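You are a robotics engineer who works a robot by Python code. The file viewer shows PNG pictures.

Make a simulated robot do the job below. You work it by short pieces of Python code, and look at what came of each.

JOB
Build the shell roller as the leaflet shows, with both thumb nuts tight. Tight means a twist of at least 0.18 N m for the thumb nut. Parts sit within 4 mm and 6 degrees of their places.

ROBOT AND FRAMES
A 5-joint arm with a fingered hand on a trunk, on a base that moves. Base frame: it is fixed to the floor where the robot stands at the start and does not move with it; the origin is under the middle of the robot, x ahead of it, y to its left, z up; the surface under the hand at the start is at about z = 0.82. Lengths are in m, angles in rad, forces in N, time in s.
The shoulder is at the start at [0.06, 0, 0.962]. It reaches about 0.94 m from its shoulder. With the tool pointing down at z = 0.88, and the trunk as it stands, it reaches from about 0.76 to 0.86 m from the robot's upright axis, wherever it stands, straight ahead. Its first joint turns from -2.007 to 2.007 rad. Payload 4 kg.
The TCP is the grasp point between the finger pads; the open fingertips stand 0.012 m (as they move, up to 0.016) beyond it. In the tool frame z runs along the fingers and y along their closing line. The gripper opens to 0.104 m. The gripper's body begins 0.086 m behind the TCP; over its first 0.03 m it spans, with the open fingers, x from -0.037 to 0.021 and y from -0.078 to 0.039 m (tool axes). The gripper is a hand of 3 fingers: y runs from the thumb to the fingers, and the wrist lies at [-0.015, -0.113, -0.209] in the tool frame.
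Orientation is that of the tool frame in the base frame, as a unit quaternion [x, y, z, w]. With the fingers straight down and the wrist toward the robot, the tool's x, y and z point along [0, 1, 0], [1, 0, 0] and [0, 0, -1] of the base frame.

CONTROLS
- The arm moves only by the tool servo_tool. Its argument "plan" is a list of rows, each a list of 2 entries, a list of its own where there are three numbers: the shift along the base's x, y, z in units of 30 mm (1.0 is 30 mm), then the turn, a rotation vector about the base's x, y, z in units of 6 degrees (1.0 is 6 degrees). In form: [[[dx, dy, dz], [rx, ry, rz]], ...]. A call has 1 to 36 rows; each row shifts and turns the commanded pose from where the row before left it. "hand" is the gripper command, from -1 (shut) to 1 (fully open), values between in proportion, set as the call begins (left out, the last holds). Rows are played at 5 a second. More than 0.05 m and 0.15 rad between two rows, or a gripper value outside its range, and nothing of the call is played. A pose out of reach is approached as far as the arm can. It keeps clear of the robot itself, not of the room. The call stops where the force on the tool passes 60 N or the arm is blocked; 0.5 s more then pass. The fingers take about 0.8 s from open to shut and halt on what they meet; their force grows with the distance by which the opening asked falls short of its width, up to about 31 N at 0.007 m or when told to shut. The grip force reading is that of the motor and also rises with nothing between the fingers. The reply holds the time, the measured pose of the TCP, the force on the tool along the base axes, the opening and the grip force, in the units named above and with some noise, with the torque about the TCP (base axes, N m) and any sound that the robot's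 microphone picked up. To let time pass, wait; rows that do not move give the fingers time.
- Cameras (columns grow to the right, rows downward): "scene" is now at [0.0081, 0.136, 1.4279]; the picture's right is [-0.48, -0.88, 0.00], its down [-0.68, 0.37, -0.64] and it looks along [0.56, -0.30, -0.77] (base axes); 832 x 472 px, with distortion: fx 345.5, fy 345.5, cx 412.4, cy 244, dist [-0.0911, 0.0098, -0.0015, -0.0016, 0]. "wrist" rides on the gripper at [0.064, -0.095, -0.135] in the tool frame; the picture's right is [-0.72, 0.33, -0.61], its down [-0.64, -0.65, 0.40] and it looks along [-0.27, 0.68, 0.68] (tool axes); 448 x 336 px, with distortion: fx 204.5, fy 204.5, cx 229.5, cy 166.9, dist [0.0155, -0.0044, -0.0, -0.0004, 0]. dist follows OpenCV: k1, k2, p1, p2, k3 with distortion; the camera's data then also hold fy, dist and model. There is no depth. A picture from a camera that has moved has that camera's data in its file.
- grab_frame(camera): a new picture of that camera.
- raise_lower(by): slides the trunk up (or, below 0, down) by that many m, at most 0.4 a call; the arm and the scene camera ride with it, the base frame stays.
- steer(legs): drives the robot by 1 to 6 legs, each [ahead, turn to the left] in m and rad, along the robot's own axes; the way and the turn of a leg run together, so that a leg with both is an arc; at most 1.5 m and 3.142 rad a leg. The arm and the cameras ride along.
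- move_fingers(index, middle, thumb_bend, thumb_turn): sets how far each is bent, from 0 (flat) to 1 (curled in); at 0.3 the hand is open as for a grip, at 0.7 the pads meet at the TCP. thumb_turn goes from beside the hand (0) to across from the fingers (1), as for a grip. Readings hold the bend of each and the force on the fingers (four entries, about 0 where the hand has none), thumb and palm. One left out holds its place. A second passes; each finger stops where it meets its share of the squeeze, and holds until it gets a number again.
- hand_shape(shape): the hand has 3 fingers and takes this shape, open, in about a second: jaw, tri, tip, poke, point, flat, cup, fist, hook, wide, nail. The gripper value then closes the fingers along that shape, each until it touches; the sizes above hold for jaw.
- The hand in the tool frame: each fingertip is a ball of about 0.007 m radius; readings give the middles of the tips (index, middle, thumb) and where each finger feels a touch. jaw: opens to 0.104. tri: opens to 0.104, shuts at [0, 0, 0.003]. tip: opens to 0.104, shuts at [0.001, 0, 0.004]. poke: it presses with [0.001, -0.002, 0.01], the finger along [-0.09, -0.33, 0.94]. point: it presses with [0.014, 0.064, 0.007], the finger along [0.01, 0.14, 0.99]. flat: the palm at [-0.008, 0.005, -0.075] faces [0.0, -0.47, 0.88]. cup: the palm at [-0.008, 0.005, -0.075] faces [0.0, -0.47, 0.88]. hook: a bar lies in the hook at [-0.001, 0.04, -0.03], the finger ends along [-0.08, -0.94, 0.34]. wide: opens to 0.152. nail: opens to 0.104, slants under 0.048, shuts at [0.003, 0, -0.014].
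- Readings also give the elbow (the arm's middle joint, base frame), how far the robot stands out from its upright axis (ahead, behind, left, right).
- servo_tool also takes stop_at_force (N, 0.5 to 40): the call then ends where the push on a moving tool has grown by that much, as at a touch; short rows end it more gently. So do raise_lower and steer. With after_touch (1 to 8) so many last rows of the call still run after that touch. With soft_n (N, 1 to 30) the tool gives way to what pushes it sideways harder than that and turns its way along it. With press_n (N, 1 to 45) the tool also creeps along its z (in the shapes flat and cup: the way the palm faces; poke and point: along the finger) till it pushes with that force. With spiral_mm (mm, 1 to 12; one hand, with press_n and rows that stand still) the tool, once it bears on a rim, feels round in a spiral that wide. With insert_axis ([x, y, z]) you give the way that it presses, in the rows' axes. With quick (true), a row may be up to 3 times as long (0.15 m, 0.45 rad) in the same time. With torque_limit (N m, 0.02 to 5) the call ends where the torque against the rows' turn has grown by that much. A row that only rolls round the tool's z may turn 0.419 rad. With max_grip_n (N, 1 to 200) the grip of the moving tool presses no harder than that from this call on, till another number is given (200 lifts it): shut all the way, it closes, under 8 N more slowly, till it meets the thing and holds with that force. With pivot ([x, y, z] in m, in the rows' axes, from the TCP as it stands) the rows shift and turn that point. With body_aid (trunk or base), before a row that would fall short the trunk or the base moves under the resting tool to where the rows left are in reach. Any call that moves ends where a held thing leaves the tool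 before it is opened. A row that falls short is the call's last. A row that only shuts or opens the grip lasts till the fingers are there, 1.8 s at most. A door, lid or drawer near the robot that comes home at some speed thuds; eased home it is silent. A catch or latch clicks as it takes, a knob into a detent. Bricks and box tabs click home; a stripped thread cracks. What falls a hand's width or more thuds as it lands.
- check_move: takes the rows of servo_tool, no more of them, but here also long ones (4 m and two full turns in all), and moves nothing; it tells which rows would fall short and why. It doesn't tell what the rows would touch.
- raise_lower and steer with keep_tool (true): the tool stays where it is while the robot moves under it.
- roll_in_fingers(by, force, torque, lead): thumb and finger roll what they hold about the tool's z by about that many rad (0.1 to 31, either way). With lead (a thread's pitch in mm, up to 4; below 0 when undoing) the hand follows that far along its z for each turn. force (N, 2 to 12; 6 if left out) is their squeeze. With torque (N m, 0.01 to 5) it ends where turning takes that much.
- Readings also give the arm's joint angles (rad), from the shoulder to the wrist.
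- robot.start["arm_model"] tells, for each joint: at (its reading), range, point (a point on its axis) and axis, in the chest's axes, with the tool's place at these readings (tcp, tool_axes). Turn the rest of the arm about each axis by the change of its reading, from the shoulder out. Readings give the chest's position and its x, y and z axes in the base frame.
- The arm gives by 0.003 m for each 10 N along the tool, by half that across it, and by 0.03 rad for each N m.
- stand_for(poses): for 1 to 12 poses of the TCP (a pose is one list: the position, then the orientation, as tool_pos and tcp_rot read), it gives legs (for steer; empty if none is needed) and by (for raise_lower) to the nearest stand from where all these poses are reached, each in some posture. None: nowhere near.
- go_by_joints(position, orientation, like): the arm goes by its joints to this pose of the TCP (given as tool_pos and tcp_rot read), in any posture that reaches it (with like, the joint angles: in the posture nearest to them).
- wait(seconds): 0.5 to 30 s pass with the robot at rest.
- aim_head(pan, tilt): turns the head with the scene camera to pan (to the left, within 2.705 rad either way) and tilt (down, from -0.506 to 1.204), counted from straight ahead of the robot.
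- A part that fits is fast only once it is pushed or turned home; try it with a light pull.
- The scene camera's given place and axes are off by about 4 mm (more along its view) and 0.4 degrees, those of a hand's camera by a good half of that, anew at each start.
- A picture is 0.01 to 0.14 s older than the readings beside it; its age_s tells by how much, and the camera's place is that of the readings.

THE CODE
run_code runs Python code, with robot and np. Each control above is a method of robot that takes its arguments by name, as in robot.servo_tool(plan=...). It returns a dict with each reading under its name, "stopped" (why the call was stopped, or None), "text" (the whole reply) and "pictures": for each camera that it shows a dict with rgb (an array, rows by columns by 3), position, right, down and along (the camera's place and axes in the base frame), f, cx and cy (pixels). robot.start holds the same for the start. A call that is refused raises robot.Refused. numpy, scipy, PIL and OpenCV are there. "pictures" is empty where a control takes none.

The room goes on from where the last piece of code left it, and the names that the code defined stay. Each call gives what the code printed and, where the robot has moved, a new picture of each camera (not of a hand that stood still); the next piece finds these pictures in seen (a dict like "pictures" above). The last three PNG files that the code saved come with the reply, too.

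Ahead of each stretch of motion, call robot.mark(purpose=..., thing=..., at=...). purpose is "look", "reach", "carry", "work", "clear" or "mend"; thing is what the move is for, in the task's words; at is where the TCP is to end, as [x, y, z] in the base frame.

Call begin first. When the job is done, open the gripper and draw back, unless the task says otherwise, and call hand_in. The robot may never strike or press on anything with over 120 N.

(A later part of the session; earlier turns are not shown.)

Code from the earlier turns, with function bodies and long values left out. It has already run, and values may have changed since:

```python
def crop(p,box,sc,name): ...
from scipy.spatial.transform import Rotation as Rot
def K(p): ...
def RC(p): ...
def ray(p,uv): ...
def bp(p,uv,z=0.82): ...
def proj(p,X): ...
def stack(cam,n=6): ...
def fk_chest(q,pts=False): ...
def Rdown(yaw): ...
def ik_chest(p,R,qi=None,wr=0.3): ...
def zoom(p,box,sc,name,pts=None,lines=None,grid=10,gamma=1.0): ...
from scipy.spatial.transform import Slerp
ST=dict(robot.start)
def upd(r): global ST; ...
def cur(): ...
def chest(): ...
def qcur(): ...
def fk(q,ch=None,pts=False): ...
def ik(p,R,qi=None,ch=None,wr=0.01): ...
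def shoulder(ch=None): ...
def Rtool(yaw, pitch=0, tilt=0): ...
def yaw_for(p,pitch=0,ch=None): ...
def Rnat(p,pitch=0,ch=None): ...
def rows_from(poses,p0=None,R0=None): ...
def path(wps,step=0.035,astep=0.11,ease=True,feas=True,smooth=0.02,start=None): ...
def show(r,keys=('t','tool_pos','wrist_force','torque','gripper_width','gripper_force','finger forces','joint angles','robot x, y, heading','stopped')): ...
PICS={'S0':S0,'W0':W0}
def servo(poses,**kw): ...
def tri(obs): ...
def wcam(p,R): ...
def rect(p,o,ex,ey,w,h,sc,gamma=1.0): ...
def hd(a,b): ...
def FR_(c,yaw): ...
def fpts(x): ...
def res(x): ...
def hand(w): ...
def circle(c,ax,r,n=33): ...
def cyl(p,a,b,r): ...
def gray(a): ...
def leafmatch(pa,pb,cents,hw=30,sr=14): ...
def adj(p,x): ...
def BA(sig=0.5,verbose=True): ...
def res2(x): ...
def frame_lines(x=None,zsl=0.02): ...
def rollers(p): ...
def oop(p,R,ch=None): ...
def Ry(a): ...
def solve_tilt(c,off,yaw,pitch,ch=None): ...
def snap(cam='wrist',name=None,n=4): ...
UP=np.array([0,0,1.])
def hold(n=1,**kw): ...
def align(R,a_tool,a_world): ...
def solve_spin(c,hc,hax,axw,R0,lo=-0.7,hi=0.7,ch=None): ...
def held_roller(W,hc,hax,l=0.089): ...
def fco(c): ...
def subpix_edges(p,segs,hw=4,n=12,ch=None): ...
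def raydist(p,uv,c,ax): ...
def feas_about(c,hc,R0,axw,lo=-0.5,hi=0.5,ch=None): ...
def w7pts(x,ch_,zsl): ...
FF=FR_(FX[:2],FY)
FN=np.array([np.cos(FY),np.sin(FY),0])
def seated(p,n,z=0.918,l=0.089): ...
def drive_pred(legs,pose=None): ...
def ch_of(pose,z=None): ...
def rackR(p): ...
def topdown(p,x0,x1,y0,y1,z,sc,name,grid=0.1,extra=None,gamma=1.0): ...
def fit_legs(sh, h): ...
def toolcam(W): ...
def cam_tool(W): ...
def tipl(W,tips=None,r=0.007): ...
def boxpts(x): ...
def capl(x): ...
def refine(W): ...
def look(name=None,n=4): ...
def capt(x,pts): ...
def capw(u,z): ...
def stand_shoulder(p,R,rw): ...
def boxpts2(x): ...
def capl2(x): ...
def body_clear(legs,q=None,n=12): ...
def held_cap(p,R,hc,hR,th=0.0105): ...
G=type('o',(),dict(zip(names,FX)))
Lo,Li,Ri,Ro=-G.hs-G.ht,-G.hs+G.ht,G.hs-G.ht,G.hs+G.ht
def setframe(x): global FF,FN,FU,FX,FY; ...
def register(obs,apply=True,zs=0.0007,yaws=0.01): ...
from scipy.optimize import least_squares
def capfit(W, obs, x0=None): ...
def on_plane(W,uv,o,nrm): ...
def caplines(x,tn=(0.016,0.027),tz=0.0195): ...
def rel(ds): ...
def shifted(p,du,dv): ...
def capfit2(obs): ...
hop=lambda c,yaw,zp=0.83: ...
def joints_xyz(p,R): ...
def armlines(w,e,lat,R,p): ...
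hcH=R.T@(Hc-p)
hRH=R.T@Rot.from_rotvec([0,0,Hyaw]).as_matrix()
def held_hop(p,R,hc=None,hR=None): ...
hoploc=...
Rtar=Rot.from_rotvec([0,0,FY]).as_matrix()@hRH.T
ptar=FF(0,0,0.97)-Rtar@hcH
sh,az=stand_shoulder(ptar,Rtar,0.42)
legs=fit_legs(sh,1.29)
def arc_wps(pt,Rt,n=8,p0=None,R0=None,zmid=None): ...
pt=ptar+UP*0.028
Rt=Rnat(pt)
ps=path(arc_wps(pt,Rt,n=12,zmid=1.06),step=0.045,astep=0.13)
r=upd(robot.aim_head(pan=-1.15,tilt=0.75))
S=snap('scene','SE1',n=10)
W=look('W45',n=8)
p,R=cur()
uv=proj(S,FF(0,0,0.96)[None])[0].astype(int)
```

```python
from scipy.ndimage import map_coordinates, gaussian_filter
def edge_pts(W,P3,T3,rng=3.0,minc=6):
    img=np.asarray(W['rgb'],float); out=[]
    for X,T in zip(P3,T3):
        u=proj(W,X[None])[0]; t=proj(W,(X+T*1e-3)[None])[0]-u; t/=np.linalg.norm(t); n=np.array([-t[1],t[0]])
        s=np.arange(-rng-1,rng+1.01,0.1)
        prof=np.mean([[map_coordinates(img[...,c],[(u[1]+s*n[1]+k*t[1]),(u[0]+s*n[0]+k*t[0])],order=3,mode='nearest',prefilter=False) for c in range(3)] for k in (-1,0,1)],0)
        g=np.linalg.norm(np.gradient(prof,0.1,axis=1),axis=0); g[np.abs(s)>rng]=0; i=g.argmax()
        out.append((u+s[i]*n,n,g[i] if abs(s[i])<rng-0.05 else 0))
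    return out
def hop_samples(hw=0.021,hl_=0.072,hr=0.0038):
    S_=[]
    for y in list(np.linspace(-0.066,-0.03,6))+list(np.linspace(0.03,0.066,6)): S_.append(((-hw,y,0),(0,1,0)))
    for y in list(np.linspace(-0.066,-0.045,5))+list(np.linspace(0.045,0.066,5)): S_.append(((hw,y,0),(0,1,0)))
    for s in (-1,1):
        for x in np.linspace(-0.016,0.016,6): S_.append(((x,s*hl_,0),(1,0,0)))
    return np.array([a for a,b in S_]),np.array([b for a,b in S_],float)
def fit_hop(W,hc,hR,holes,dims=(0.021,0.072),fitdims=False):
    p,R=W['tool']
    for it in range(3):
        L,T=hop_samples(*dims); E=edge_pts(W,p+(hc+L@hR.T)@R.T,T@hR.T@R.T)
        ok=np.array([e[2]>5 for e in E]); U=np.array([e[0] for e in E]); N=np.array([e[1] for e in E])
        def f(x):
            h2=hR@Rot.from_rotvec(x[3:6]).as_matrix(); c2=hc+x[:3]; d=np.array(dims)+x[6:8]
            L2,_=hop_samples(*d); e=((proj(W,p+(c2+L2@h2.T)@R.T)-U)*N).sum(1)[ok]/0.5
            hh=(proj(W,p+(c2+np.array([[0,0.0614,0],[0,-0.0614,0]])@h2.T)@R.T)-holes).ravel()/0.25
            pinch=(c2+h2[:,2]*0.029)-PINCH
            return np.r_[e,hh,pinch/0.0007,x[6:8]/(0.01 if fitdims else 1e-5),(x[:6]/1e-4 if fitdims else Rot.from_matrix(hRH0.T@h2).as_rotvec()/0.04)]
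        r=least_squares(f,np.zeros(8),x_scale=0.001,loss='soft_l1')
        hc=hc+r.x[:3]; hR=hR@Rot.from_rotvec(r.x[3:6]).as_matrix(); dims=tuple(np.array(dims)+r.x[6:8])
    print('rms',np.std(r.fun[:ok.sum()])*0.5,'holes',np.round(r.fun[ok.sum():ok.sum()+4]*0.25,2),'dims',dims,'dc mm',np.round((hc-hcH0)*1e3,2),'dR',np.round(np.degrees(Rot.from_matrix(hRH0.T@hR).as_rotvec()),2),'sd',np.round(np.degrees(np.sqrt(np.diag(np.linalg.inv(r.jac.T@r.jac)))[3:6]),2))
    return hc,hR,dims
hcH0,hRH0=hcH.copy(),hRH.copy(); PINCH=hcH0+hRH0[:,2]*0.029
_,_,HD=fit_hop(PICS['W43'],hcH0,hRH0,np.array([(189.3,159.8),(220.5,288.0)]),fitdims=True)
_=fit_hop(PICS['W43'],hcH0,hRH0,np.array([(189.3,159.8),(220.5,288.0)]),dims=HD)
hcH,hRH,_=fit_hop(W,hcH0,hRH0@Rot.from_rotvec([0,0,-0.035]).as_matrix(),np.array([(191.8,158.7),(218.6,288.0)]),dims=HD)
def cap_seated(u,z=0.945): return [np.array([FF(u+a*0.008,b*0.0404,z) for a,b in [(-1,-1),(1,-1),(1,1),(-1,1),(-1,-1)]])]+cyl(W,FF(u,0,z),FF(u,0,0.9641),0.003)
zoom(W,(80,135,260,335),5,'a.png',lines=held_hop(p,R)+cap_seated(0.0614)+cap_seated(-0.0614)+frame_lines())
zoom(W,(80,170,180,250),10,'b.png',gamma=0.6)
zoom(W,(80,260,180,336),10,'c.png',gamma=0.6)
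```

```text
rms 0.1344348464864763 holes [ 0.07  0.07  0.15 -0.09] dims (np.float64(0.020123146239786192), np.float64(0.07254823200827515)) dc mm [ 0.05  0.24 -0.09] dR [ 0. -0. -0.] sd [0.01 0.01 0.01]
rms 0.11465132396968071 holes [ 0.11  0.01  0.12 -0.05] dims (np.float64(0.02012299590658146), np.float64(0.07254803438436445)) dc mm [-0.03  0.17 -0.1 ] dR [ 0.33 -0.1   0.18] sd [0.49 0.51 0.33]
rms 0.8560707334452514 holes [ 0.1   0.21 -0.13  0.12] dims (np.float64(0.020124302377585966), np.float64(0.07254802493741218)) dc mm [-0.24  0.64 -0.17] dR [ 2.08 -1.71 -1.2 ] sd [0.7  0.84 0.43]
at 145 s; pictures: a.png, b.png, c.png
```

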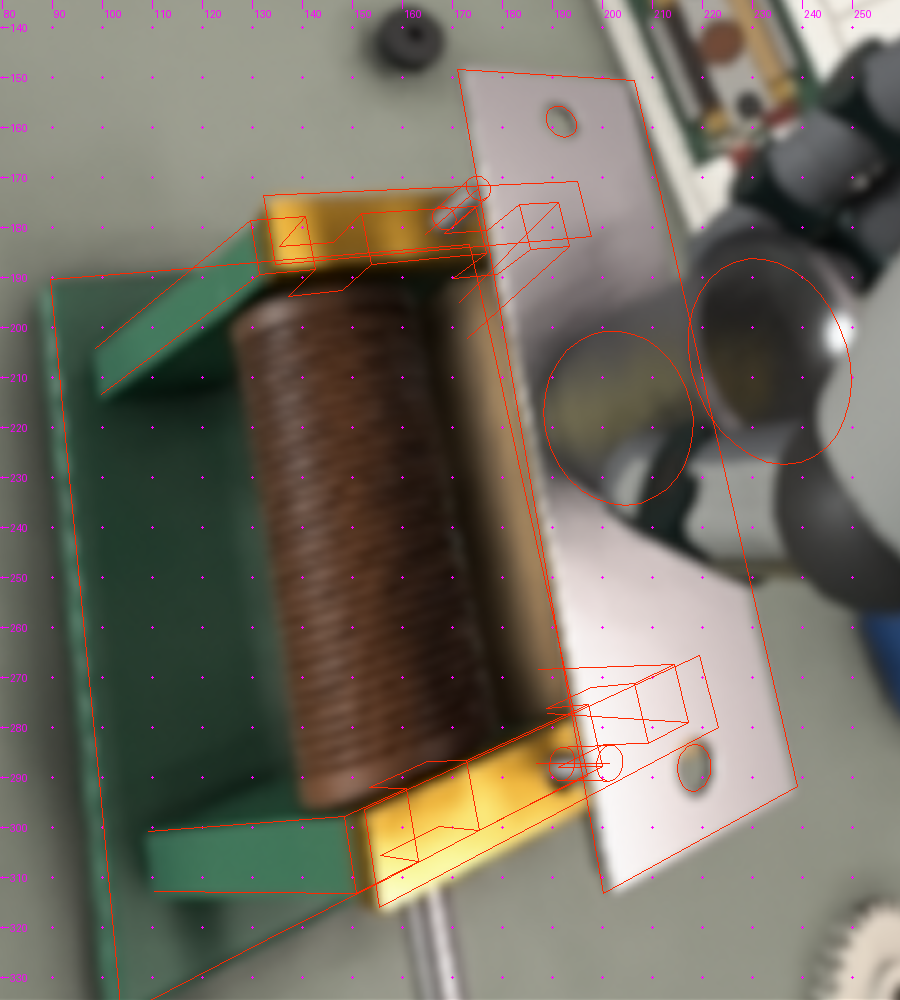

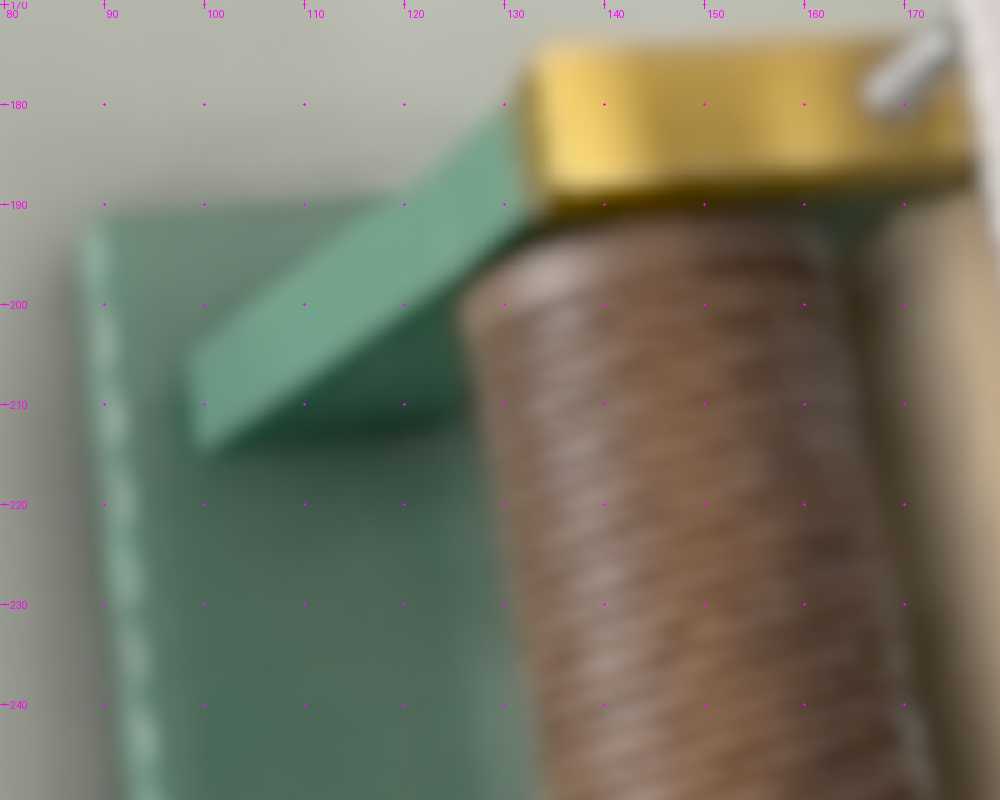

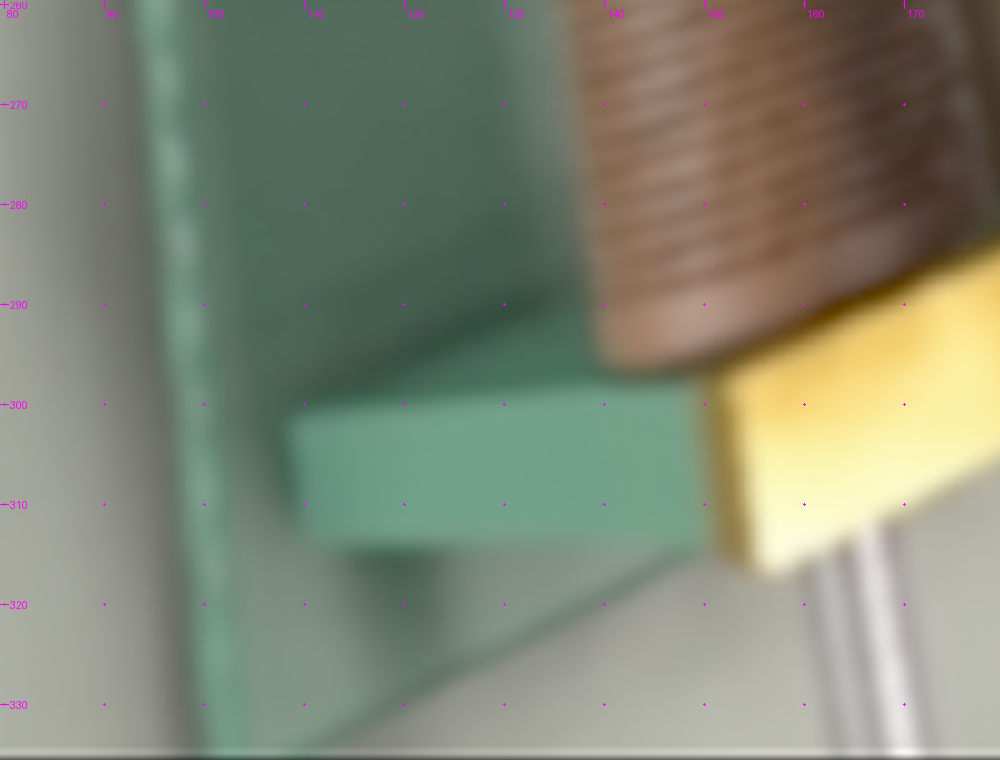

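```python
g=G
obs=[((Lo,-g.db,g.zb),(98.3,205)),((Li,-g.db,g.zb),(99.7,215)),((Li,-g.dt,g.zt),(132.3,191)),((Lo,-g.dt,g.zt),(130.3,180)),((Ri,-g.db,g.zb),(108.3,301)),((Ro,-g.db,g.zb),(110,314)),((Ri,-g.dt,g.zt),(148.7,298)),((Ro,-g.dt,g.zt),(150.7,313.8)),((-g.bw,-g.bd,g.zb),(88.5,191)),((-0.0614,0,0.945),(168,179)),((0.0614,0,0.945),(192.3,288.3))]
register([(W,[(a,np.array(b)) for a,b in obs])])
def hop_samples(hw=0.021,hl_=0.072,tr=0.0157):
    S_=[]
    for y in list(np.linspace(-0.066,-0.03,6))+list(np.linspace(0.03,0.066,6)): S_.append(((-hw,y,0),(0,1,0)))
    for y in list(np.linspace(-0.066,-0.045,5)): S_.append(((hw,y,0),(0,1,0)))
    for s in (-1,1):
        for x in np.linspace(-0.016,0.016,6): S_.append(((x,s*hl_,0),(1,0,0)))
    for a in np.radians(np.linspace(60,250,12)): S_.append(((tr*np.cos(a),tr*np.sin(a),0.047),(-np.sin(a),np.cos(a),0)))
    return np.array([a for a,b in S_]),np.array([b for a,b in S_],float)
def fit_hop(W,hc,hR,holes,dims,bias=None,rng=2.0):
    p,R=W['tool']
    L,T=hop_samples(*dims)
    for it in range(4):
        E=edge_pts(W,p+(hc+L@hR.T)@R.T,T@hR.T@R.T,rng=rng)
        ok=np.array([e[2]>4 for e in E]); U=np.array([e[0] for e in E]); N=np.array([e[1] for e in E])
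        res=lambda c2,h2:((proj(W,p+(c2+L@h2.T)@R.T)-U)*N).sum(1)
        if bias is None: return res(hc,hR),ok
        ok&=bias[1]
        def f(x):
            h2=hR@Rot.from_rotvec(x[3:6]).as_matrix(); c2=hc+x[:3]
            hh=(proj(W,p+(c2+np.array([[0,0.0614,0],[0,-0.0614,0]])@h2.T)@R.T)-holes).ravel()/0.2
            return np.r_[(res(c2,h2)-bias[0])[ok]/0.35,hh,((c2+h2[:,2]*0.029)-PINCH)/0.0007]
        r=least_squares(f,np.zeros(6),x_scale=0.001,loss='cauchy')
        hc=hc+r.x[:3]; hR=hR@Rot.from_rotvec(r.x[3:6]).as_matrix()
    print(np.round(r.fun[:ok.sum()]*0.35,1),'holes',np.round(r.fun[ok.sum():ok.sum()+4]*0.2,2),'dc mm',np.round((hc-hcH0)*1e3,2),'dR',np.round(np.degrees(Rot.from_matrix(hRH0.T@hR).as_rotvec()),2))
    return hc,hR
HB=fit_hop(PICS['W43'],hcH0,hRH0,None,HD); print(np.round(HB[0],1),HB[1].sum())
hcH,hRH=fit_hop(W,hcH0,hRH0@Rot.from_rotvec([0,0,-0.03]).as_matrix(),np.array([(191.8,158.7),(218.6,288.0)]),HD,HB)
hoploc[0]=circle(np.array([0,0,0.047]),UP,0.0157); hoploc[4]=np.array([[a*HD[0],b*HD[1],0] for a,b in [(-1,-1),(1,-1),(1,1),(-1,1),(-1,-1)]])
def holes_now():
    p,R=cur(); return np.array([fco(p+R@(hcH+hRH@np.array([0,s*0.0614,0]))) for s in (1,-1)])
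print(holes_now())
zoom(W,(140,135,270,325),5.2,'a.png',lines=held_hop(p,R)+cap_seated(0.0614)+cap_seated(-0.0614))
```

```text
shift u,n,z mm [ 0.77 -0.11 -0.45] yaw 0.04 res [ 0.4 -0.  -0.  -0.8 -1.  -0.6 -0.8 -0.6  0.9  0.7  0.4 -0.3 -0.3  0.8
  0.1  0.4  1.   0.2  0.3 -0.1 -0.3 -0.1]
[-0.3 -0.3 -0.3 -0.3 -0.2 -0.3 -0.3 -0.2  0.  -0.2  0.  -0.1 -0.  -0.2
 -0.1 -0.1 -0.2  0.4  0.2  0.3  0.3  0.3  0.2  0.3  0.5  0.2  0.3  0.2
  0.2 -1.9  0.5 -1.2 -0.8  0.4 -0.1  0.   0.3  0.1  0.   0.1  0.4] 39
[ 0.1 -0.3  0.   0.4  0.2  0.4  1.   0.5  0.1  0.  -0.2 -0.4 -0.1  0.2
 -0.1 -0.1  0.1 -0.1 -0.  -0.  -0.  -0.   0.1 -0.1 -0.2 -0.1 -0.  -0.
  0.3  0.  -0.4  0.9  0.1  0.2 -0.1 -0.  -0.1  0.4] holes [-0.87  0.38 -0.21  0.14] dc mm [ 0.75  0.47 -0.44] dR [ 0.32  0.93 -1.86]
[[-0.0627  0.0018  0.9986]
 [ 0.0599 -0.0039  0.9983]]
at 145 s; pictures: a.png
```

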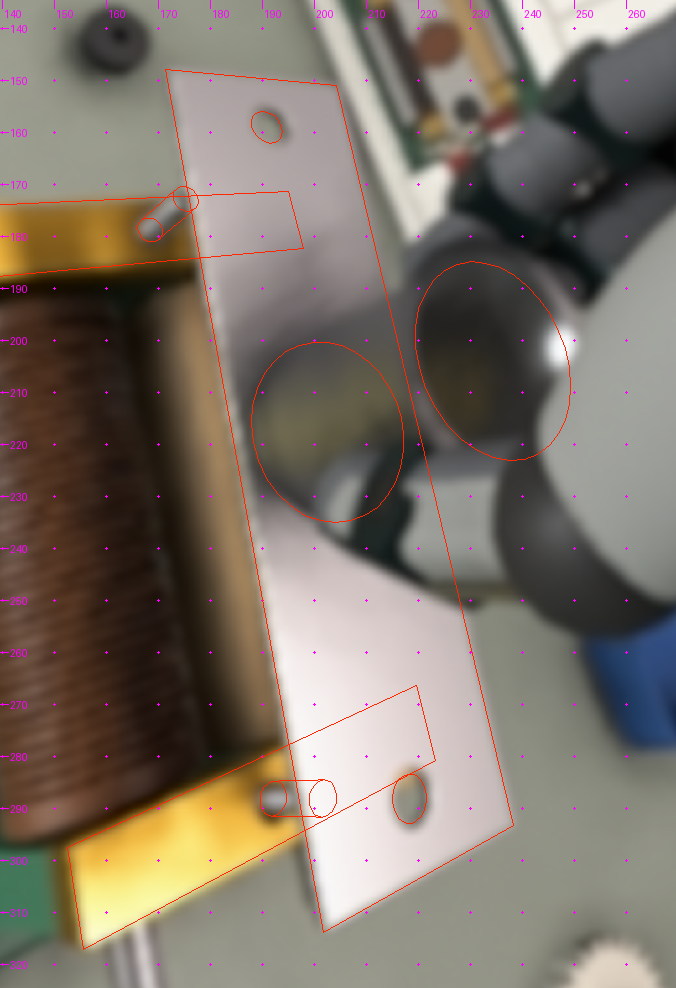

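```python
def solve_hop(z,du=0,dn=0,dyaw=0):
    p,R=cur(); c=FF(du,dn,z)
    def pose(x):
        R2=Rot.from_rotvec(x).as_matrix()@R; return c-R2@hcH,R2
    def f(x):
        p2,R2=pose(x); H=R2@hRH
        return [ (H[:,1]@FN+dyaw)*100, oop(p2,R2)*100, H[2,1]*1.5,H[2,0]]
    r=least_squares(f,np.zeros(3)); p2,R2=pose(r.x); H=R2@hRH; print('tilt along, across',np.degrees([H[2,1],H[2,0]])); return p2,R2
robot.mark(purpose='carry',thing='hopper',at=(ptar-UP*0.021).tolist())
p1,R1=solve_hop(0.9735)
r=servo(path([(p1,R1)],step=0.009))
W=look('W46',n=8); p,R=cur(); print(holes_now())
zoom(W,(140,135,270,335),5,'a.png',lines=held_hop(p,R)+cap_seated(0.0614)+cap_seated(-0.0614)+frame_lines())
zoom(W,(140,135,220,205),12,'b.png',gamma=0.8,grid=5)
zoom(W,(160,266,240,336),12,'c.png',gamma=0.8,grid=5)
```

```text
tilt along, across [-0.419   0.9075]
t: 146.6 | tool_pos: [0.4821, -0.1317, 1.0079] | wrist_force: [0.6, 0.8, -1.8] | torque: [0.0, 0.02, -0.03] | gripper_width: 0.0262 | gripper_force: 20.1 | finger forces: [12.8, 7.9, 0.0, 0.0, 18.3, 0.0] | joint angles: [0.986, 0.133, 0.0, 1.772, 0.0, 0.572, -0.047] | robot x, y, heading: [-0.0435, -0.3884, 1.327] | stopped: None
  err [0.6721 0.0371 1.8808] [ 0.3339 -0.1624 -0.225 ]
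[[-0.0614  0.0013  0.9748]
 [ 0.0614  0.0006  0.975 ]]
at 147 s; pictures: scene, wrist, a.png, b.png, c.png
```

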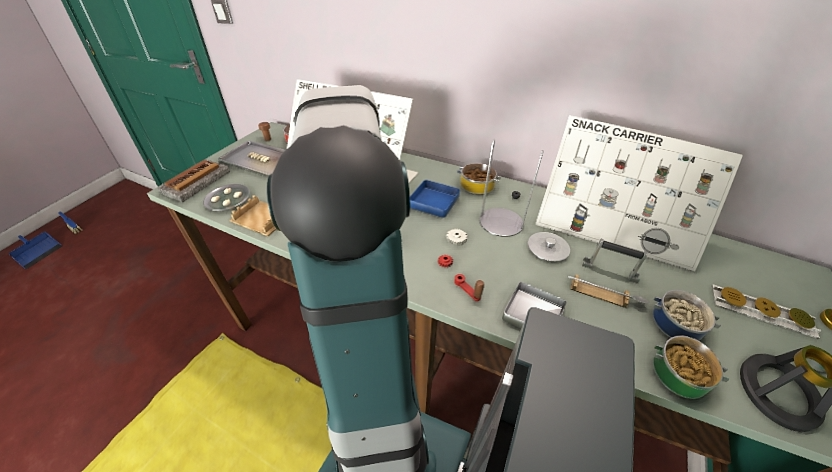

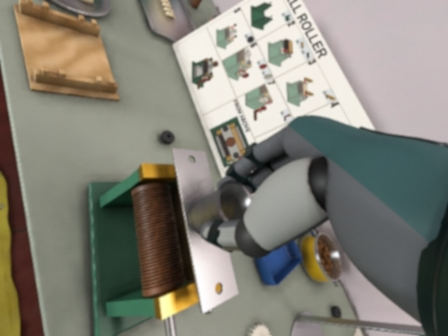

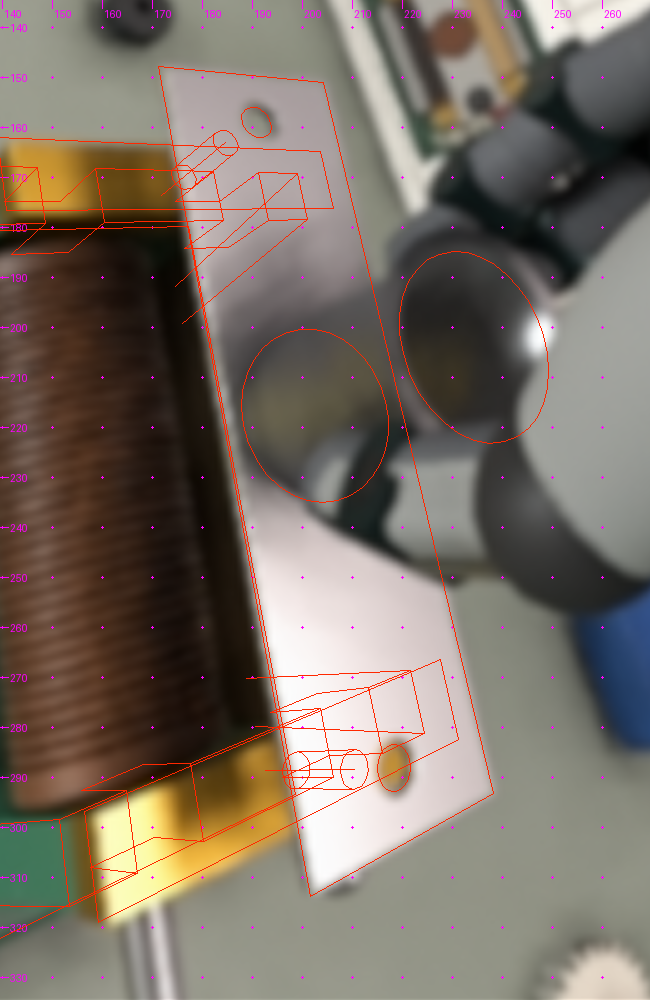

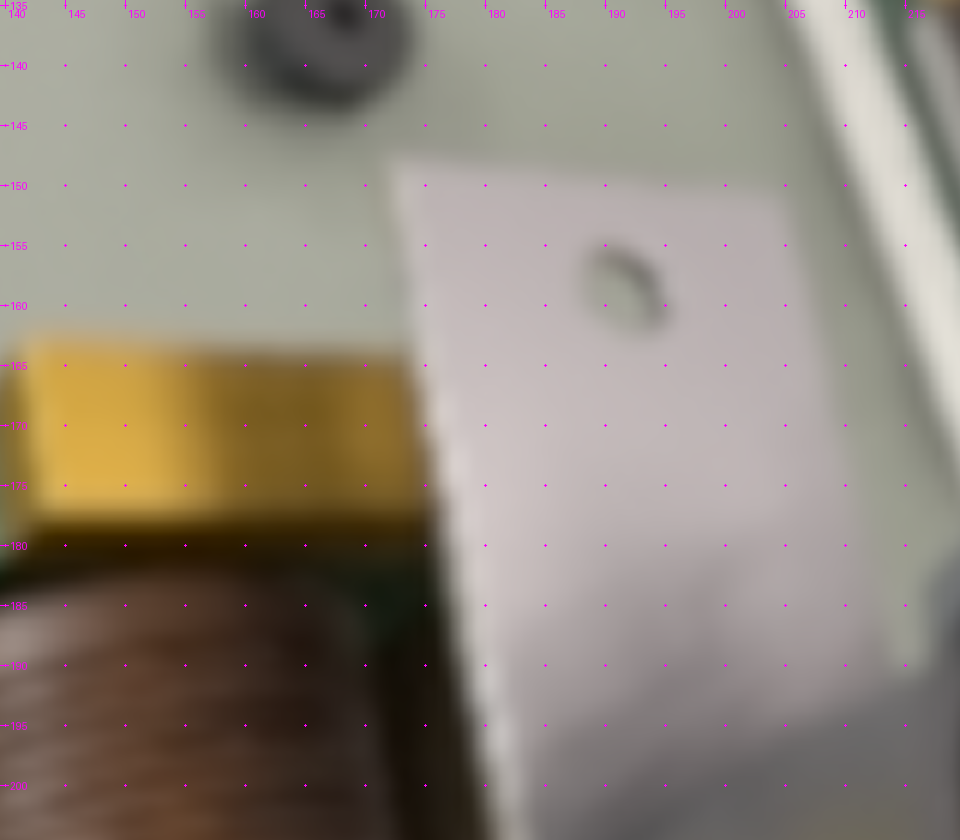

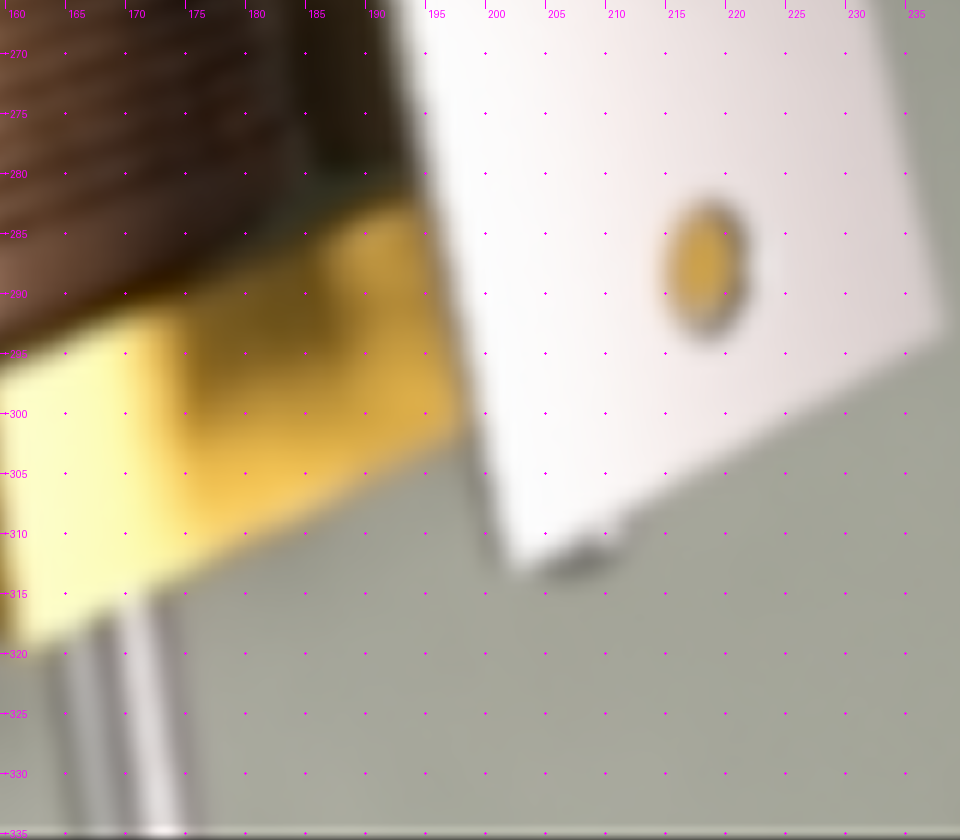

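```python
p1,R1=solve_hop(0.9735,du=0.0006,dn=0.0003)
ps=[(p1-UP*d,R1) for d in np.r_[0,np.arange(0.003,0.0301,0.003)]]
r=servo(ps,stop_at_force=3.5)
W=look('W47',n=8); p,R=cur(); print(holes_now())
zoom(W,(140,135,270,335),5,'a.png',lines=held_hop(p,R)+cap_seated(0.0614)+cap_seated(-0.0614))
zoom(W,(140,135,270,335),5,'b.png')
```

```text
tilt along, across [-0.4406  0.9521]
t: 149.3 | tool_pos: [0.4813, -0.1322, 0.9817] | wrist_force: [-0.6, -0.2, -1.7] | torque: [0.02, 0.01, -0.01] | gripper_width: 0.0257 | gripper_force: 20.4 | finger forces: [13.6, 8.6, 0.0, 0.0, 18.9, 0.1] | joint angles: [0.986, 0.154, 0.0, 1.82, 0.0, 0.506, -0.059] | robot x, y, heading: [-0.0435, -0.3884, 1.327] | stopped: stopped in row 11: the force on the tool changed by as much as was asked; the commanded pose now lies on the row's line, as far along as the tool got
  err [-0.1352  0.1858  5.6826] [-0.1395 -0.0592  0.1819]
[[-0.0606  0.0007  0.949 ]
 [ 0.0622  0.001   0.9501]]
at 149 s; pictures: scene, wrist, a.png, b.png
```

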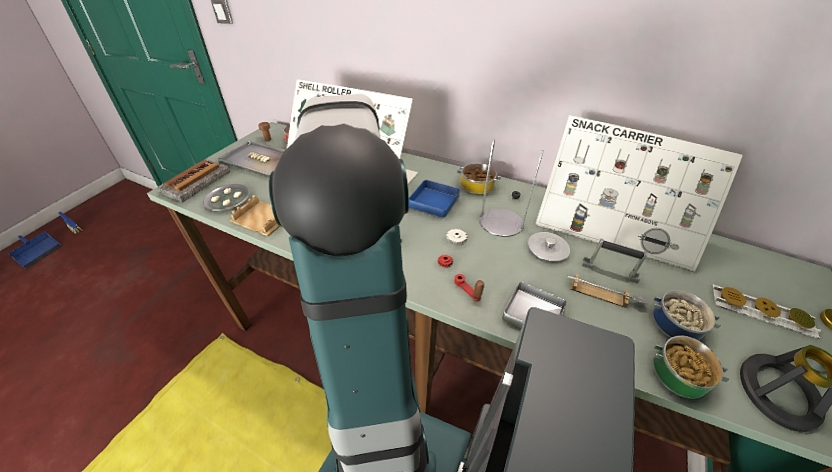

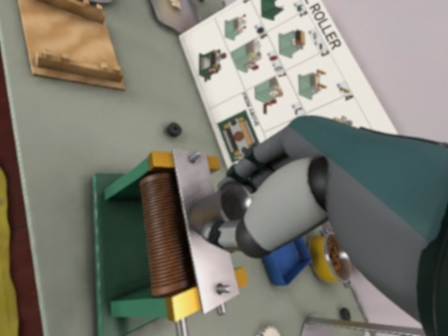

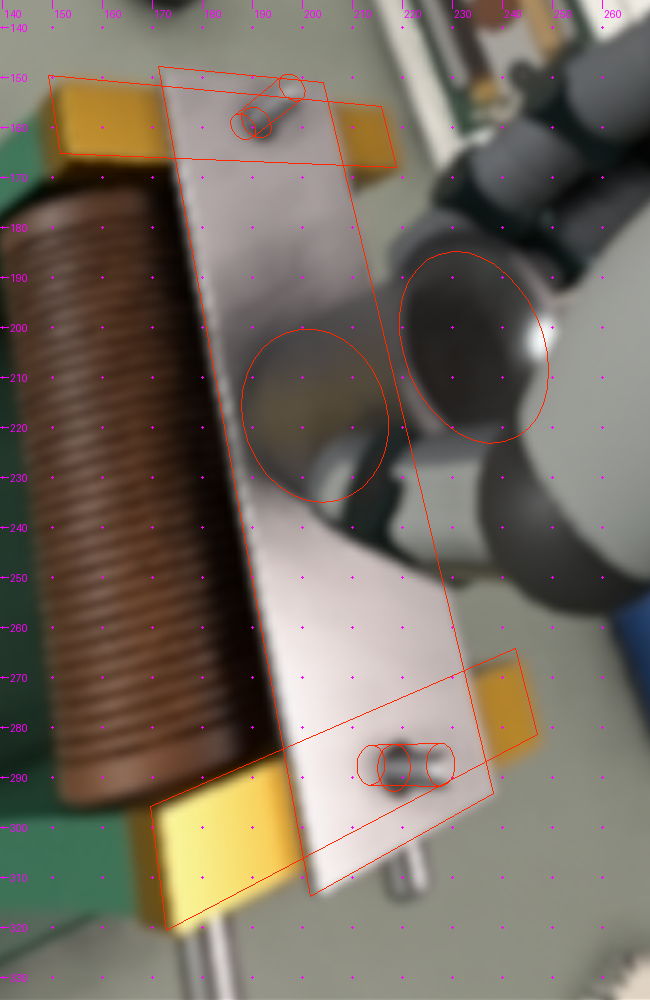

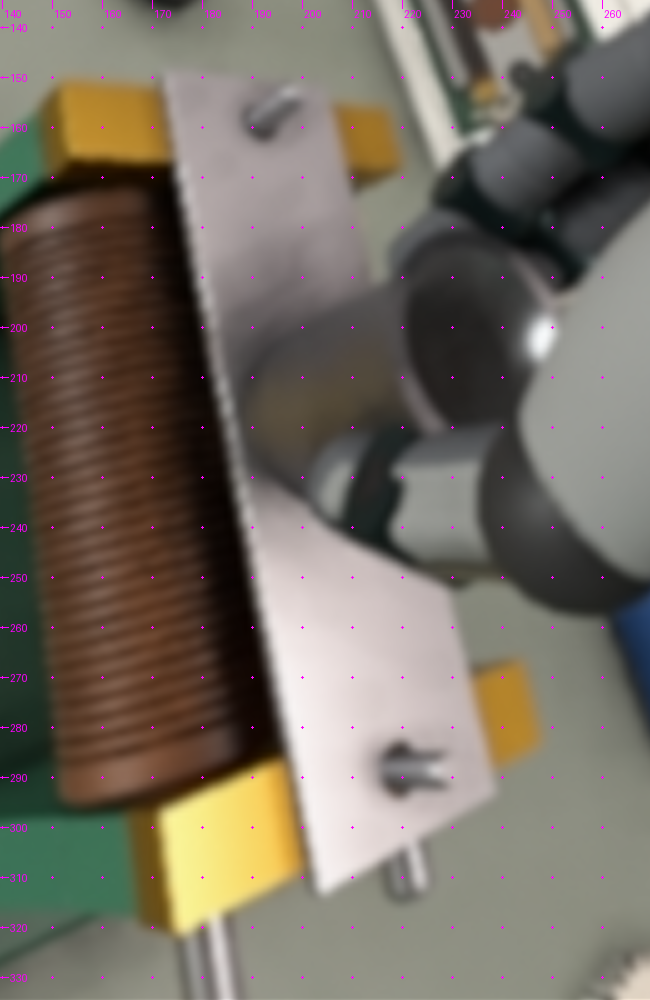

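```python
print(tri([(PICS['W45'],(162.6,141.2)),(PICS['W46'],(168.3,135.6))]), bp(PICS['W45'],(162.6,141.2),0.836))
N1=bp(PICS['W45'],(162.6,141.2),0.836)
p,R=cur()
robot.mark(purpose='clear',thing='hopper',at=(p+UP*0.05).tolist())
r=hold(2,hand=hand(0.06),max_grip_n=200)
ph=N1+UP*0.07; Rh=Rnat(ph)
robot.mark(purpose='reach',thing='first thumb nut',at=N1.tolist())
pm=np.r_[ph[:2],1.0]
r=servo(path([(p+UP*0.055,R),(np.r_[(p[:2]*0.35+ph[:2]*0.65),1.03],Rnat(np.r_[(p[:2]*0.35+ph[:2]*0.65),1.03])),(pm-UP*0.01,Rh),(ph,Rh)],step=0.028))
r=upd(robot.hand_shape(shape='tip')); show(r)
W=look('W48',n=8)
uv=proj(W,N1[None])[0].astype(int)
nutl=lambda c,r=0.0115,h=0.015:[circle(c,UP,r),circle(c-UP*h,UP,r),circle(c,UP,0.003)]
zoom(W,(uv[0]-30,uv[1]-30,uv[0]+30,uv[1]+30),15,'a.png',lines=nutl(N1),gamma=0.6,grid=5)
```

```text
(array([ 0.6023, -0.0015,  0.85  ]), [[0.2, 0.2], [-0.2, -0.2]]) [0.6122 0.0034 0.836 ]
t: 150.7 | tool_pos: [0.4814, -0.1322, 0.9816] | wrist_force: [0.1, -0.8, 0.6] | torque: [-0.02, 0.01, 0.02] | gripper_width: 0.0608 | gripper_force: 0.1 | finger forces: [0.0, 0.0, 0.1, 0.1, 0.1, 0.0] | joint angles: [0.986, 0.154, 0.0, 1.82, 0.0, 0.504, -0.059] | robot x, y, heading: [-0.0435, -0.3884, 1.327] | stopped: None
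t: 154.2 | tool_pos: [0.6107, 0.0047, 0.9059] | wrist_force: [-0.6, 0.6, 0.5] | torque: [0.04, -0.03, -0.02] | gripper_width: 0.0604 | gripper_force: 0.2 | finger forces: [0.0, 0.0, 0.0, 0.0, 0.0, 0.0] | joint angles: [0.871, 0.745, 0.0, 1.133, 0.0, 0.62, 0.0] | robot x, y, heading: [-0.0435, -0.3884, 1.327] | stopped: None
  err [-1.5211  1.3178 -0.1   ] [-0.1323  0.2191  0.0562]
t: 155.1 | tool_pos: [0.6111, 0.0047, 0.906] | wrist_force: [0.0, -1.2, -1.3] | torque: [-0.02, 0.03, 0.0] | gripper_width: 0.095 | gripper_force: 0.1 | finger forces: [0.0, 0.0, 0.0, 0.0, 0.1, 0.0] | joint angles: [0.871, 0.747, 0.0, 1.131, 0.0, 0.621, 0.0] | robot x, y, heading: [-0.0435, -0.3884, 1.327] | stopped: None
at 155 s; pictures: scene, wrist, a.png
```

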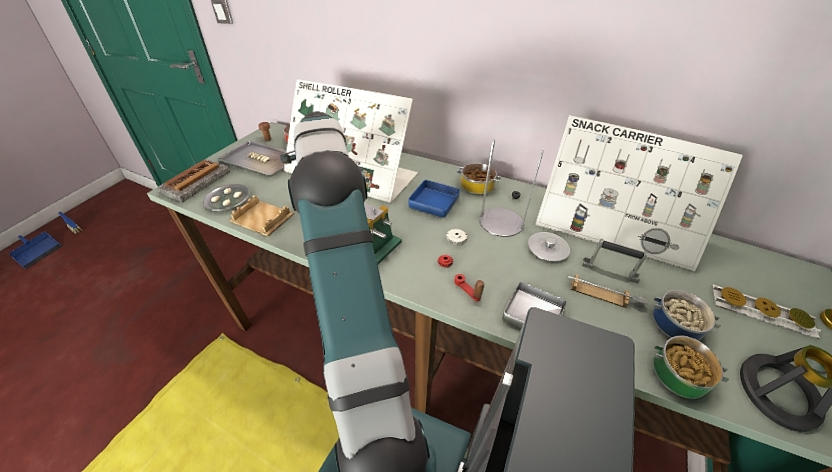

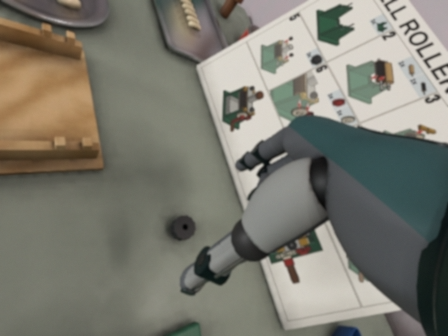

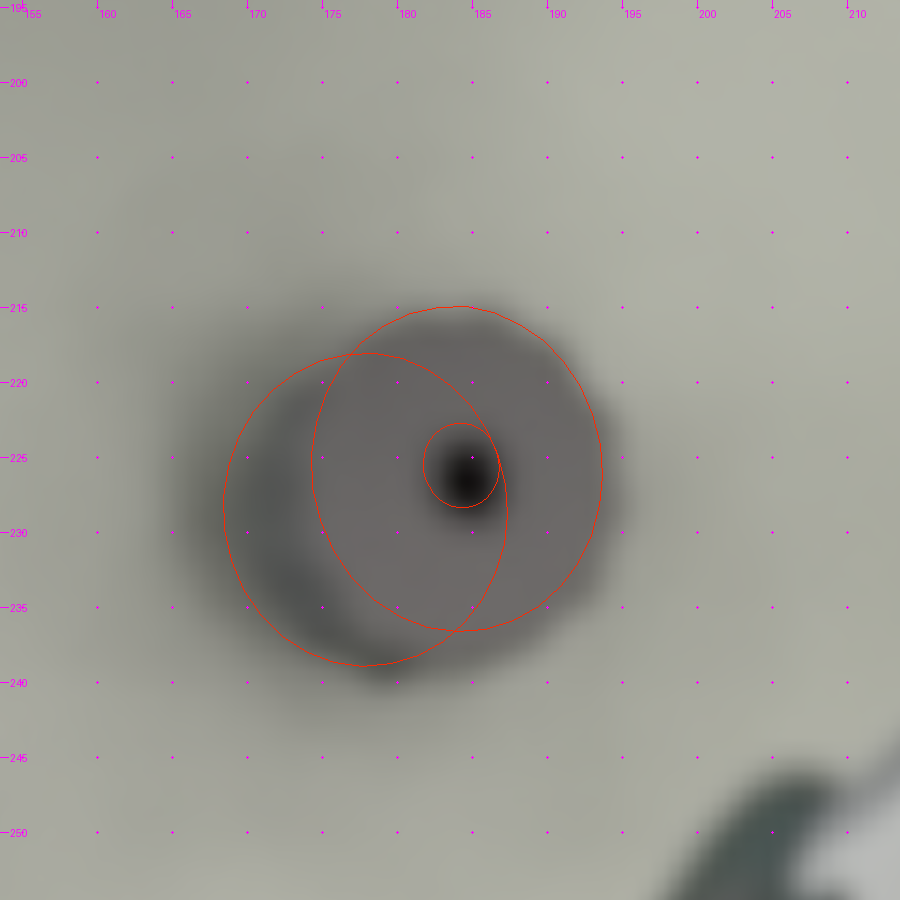

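```python
t_=tri([(PICS['W45'],(162.6,141.2)),(PICS['W46'],(168.3,135.6)),(W,(184.6,226.6))]); print(t_)
for z in (0.833,0.836,0.839): print(bp(W,(184.6,226.6),z))
N1=bp(W,(184.6,226.6),0.836)
pg=N1+UP*0.012; Rg=Rnat(pg)
r=servo(path([(pg,Rg)],step=0.02),hand=hand(0.045))
W=look('W49',n=8); print(ST['fingertips'])
uv=proj(W,N1[None])[0].astype(int)
zoom(W,(uv[0]-35,uv[1]-35,uv[0]+35,uv[1]+35),14,'a.png',lines=nutl(N1,0.0123),gamma=0.6,grid=5)
```

```text
(array([0.6107, 0.0023, 0.8388]), [[0.3, -0.0], [-0.5, -0.0], [0.3, 0.0]])
[0.6136 0.002  0.833 ]
[0.6119 0.0023 0.836 ]
[0.6103 0.0025 0.839 ]
t: 156.7 | tool_pos: [0.6114, 0.0019, 0.847] | wrist_force: [0.2, -0.6, 0.4] | torque: [0.01, 0.04, -0.02] | gripper_width: 0.0426 | gripper_force: 0.2 | finger forces: [0.0, 0.0, 0.0, 0.1, 0.0, 0.1] | joint angles: [0.874, 0.803, 0.0, 1.206, 0.0, 0.49, -0.002] | robot x, y, heading: [-0.0435, -0.3884, 1.327] | stopped: None
  err [-0.5351 -0.3672 -1.    ] [-0.1323  0.2193  0.1223]
[[0.0004, 0.0251, 0.0041], [-0.0088, -0.0038, -0.0475], [0.0002, -0.0283, 0.0031]]
at 157 s; pictures: scene, wrist, a.png
```

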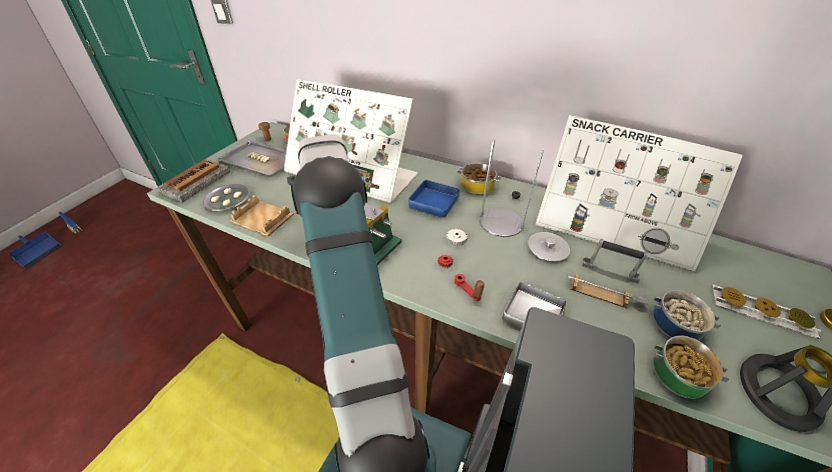

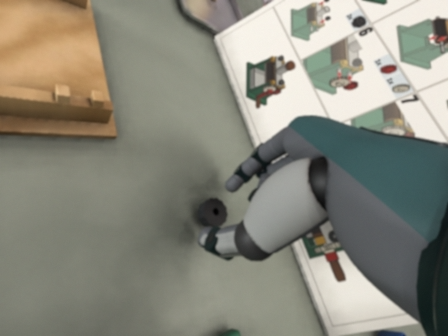

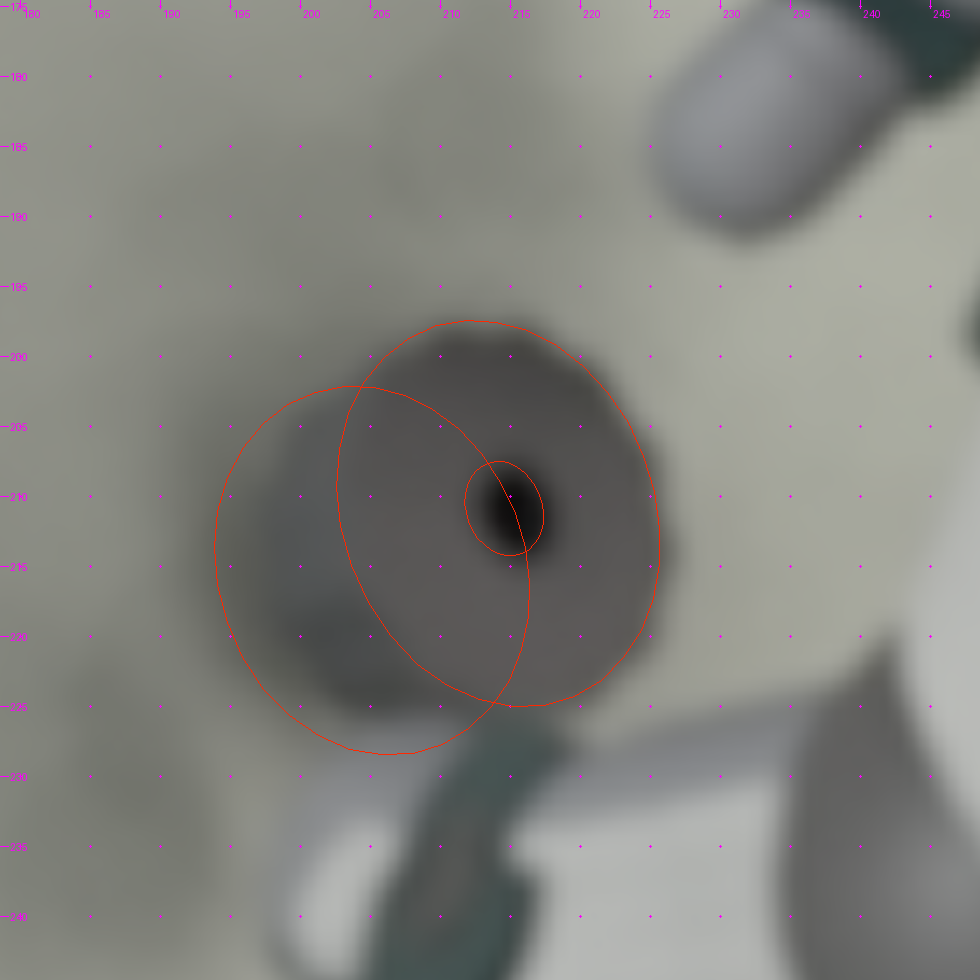

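```python
t_=tri([(PICS['W45'],(162.6,141.2)),(PICS['W46'],(168.3,135.6)),(PICS['W48'],(184.6,226.6)),(W,(215.6,211.2))]); print(t_)
print(tri([(PICS['W48'],(184.6,226.6)),(W,(215.6,211.2))]))
N1=bp(W,(215.6,211.2),0.8375); print(N1)
pg=N1-UP*0.0012; Rg=Rnat(pg); pg=pg-Rg@np.array([0.0003,-0.0015,0])
r=servo(path([(pg,Rg)],step=0.007),stop_at_force=4)
p,R=cur(); print(R.T@(N1-p))
```

```text
(array([0.6103, 0.0021, 0.8393]), [[0.3, 0.0], [-0.5, -0.0], [0.3, 0.3], [-0.0, -0.3]])
(array([0.6098, 0.0023, 0.8398]), [[0.1, 0.3], [-0.2, -0.4]])
[0.6116 0.0017 0.8375]
t: 157.8 | tool_pos: [0.6127, 0.0024, 0.8368] | wrist_force: [0.8, 0.1, -0.3] | torque: [-0.03, 0.02, -0.04] | gripper_width: 0.0445 | gripper_force: 0.0 | finger forces: [0.1, 0.0, 0.0, 0.1, 0.1, 0.1] | joint angles: [0.874, 0.812, 0.0, 1.222, 0.0, 0.457, -0.003] | robot x, y, heading: [-0.0435, -0.3884, 1.327] | stopped: None
  err [-0.3436  0.3412  0.5   ] [-0.0124 -0.2494  0.1637]
[-0.0002 -0.0013 -0.0007]
at 158 s; pictures: scene, wrist
```

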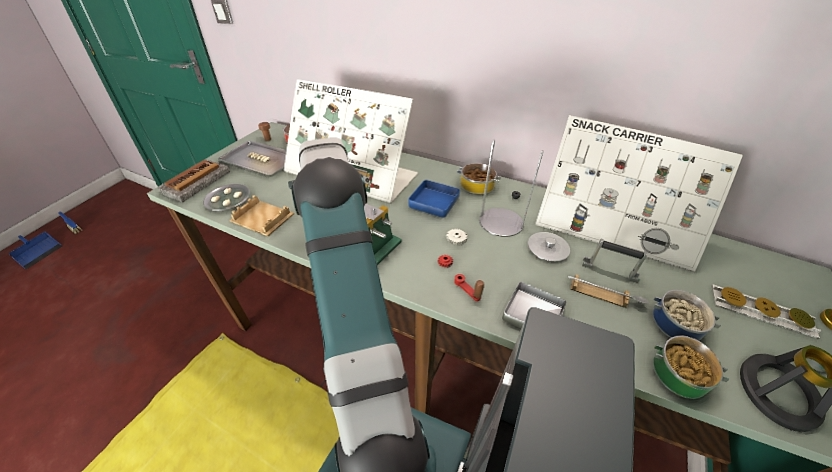

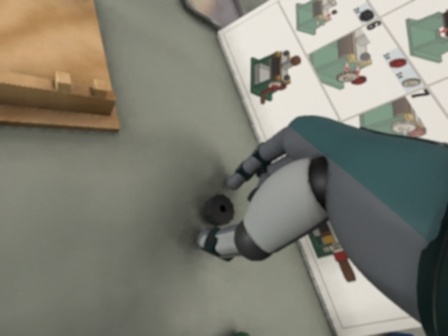

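```python
W=look('W50',n=10)
zoom(W,(185,175,255,245),14,'a.png',gamma=0.5,grid=5)
r=hold(5,hand=-1,max_grip_n=8); print(ST['touch'],ST['fingertips'])
W=look('W51',n=10)
zoom(W,(185,175,255,245),14,'b.png',gamma=0.5,grid=5)
```

```text
t: 160.2 | tool_pos: [0.6128, 0.0024, 0.8365] | wrist_force: [-0.2, 0.3, 0.2] | torque: [0.0, 0.03, 0.0] | gripper_width: 0.0204 | gripper_force: 7.7 | finger forces: [6.5, 0.1, 0.0, 0.1, 6.5, 0.0] | joint angles: [0.874, 0.813, 0.0, 1.222, 0.0, 0.457, -0.003] | robot x, y, heading: [-0.0435, -0.3884, 1.327] | stopped: None
[[-0.001, 0.0131, 0.0042], None, [0.0004, -0.0121, 0.0024]] [[-0.0002, 0.0173, 0.0039], [-0.0075, -0.0032, -0.0558], [0.0004, -0.0175, 0.0024]]
at 160 s; pictures: scene, wrist, a.png, b.png
```

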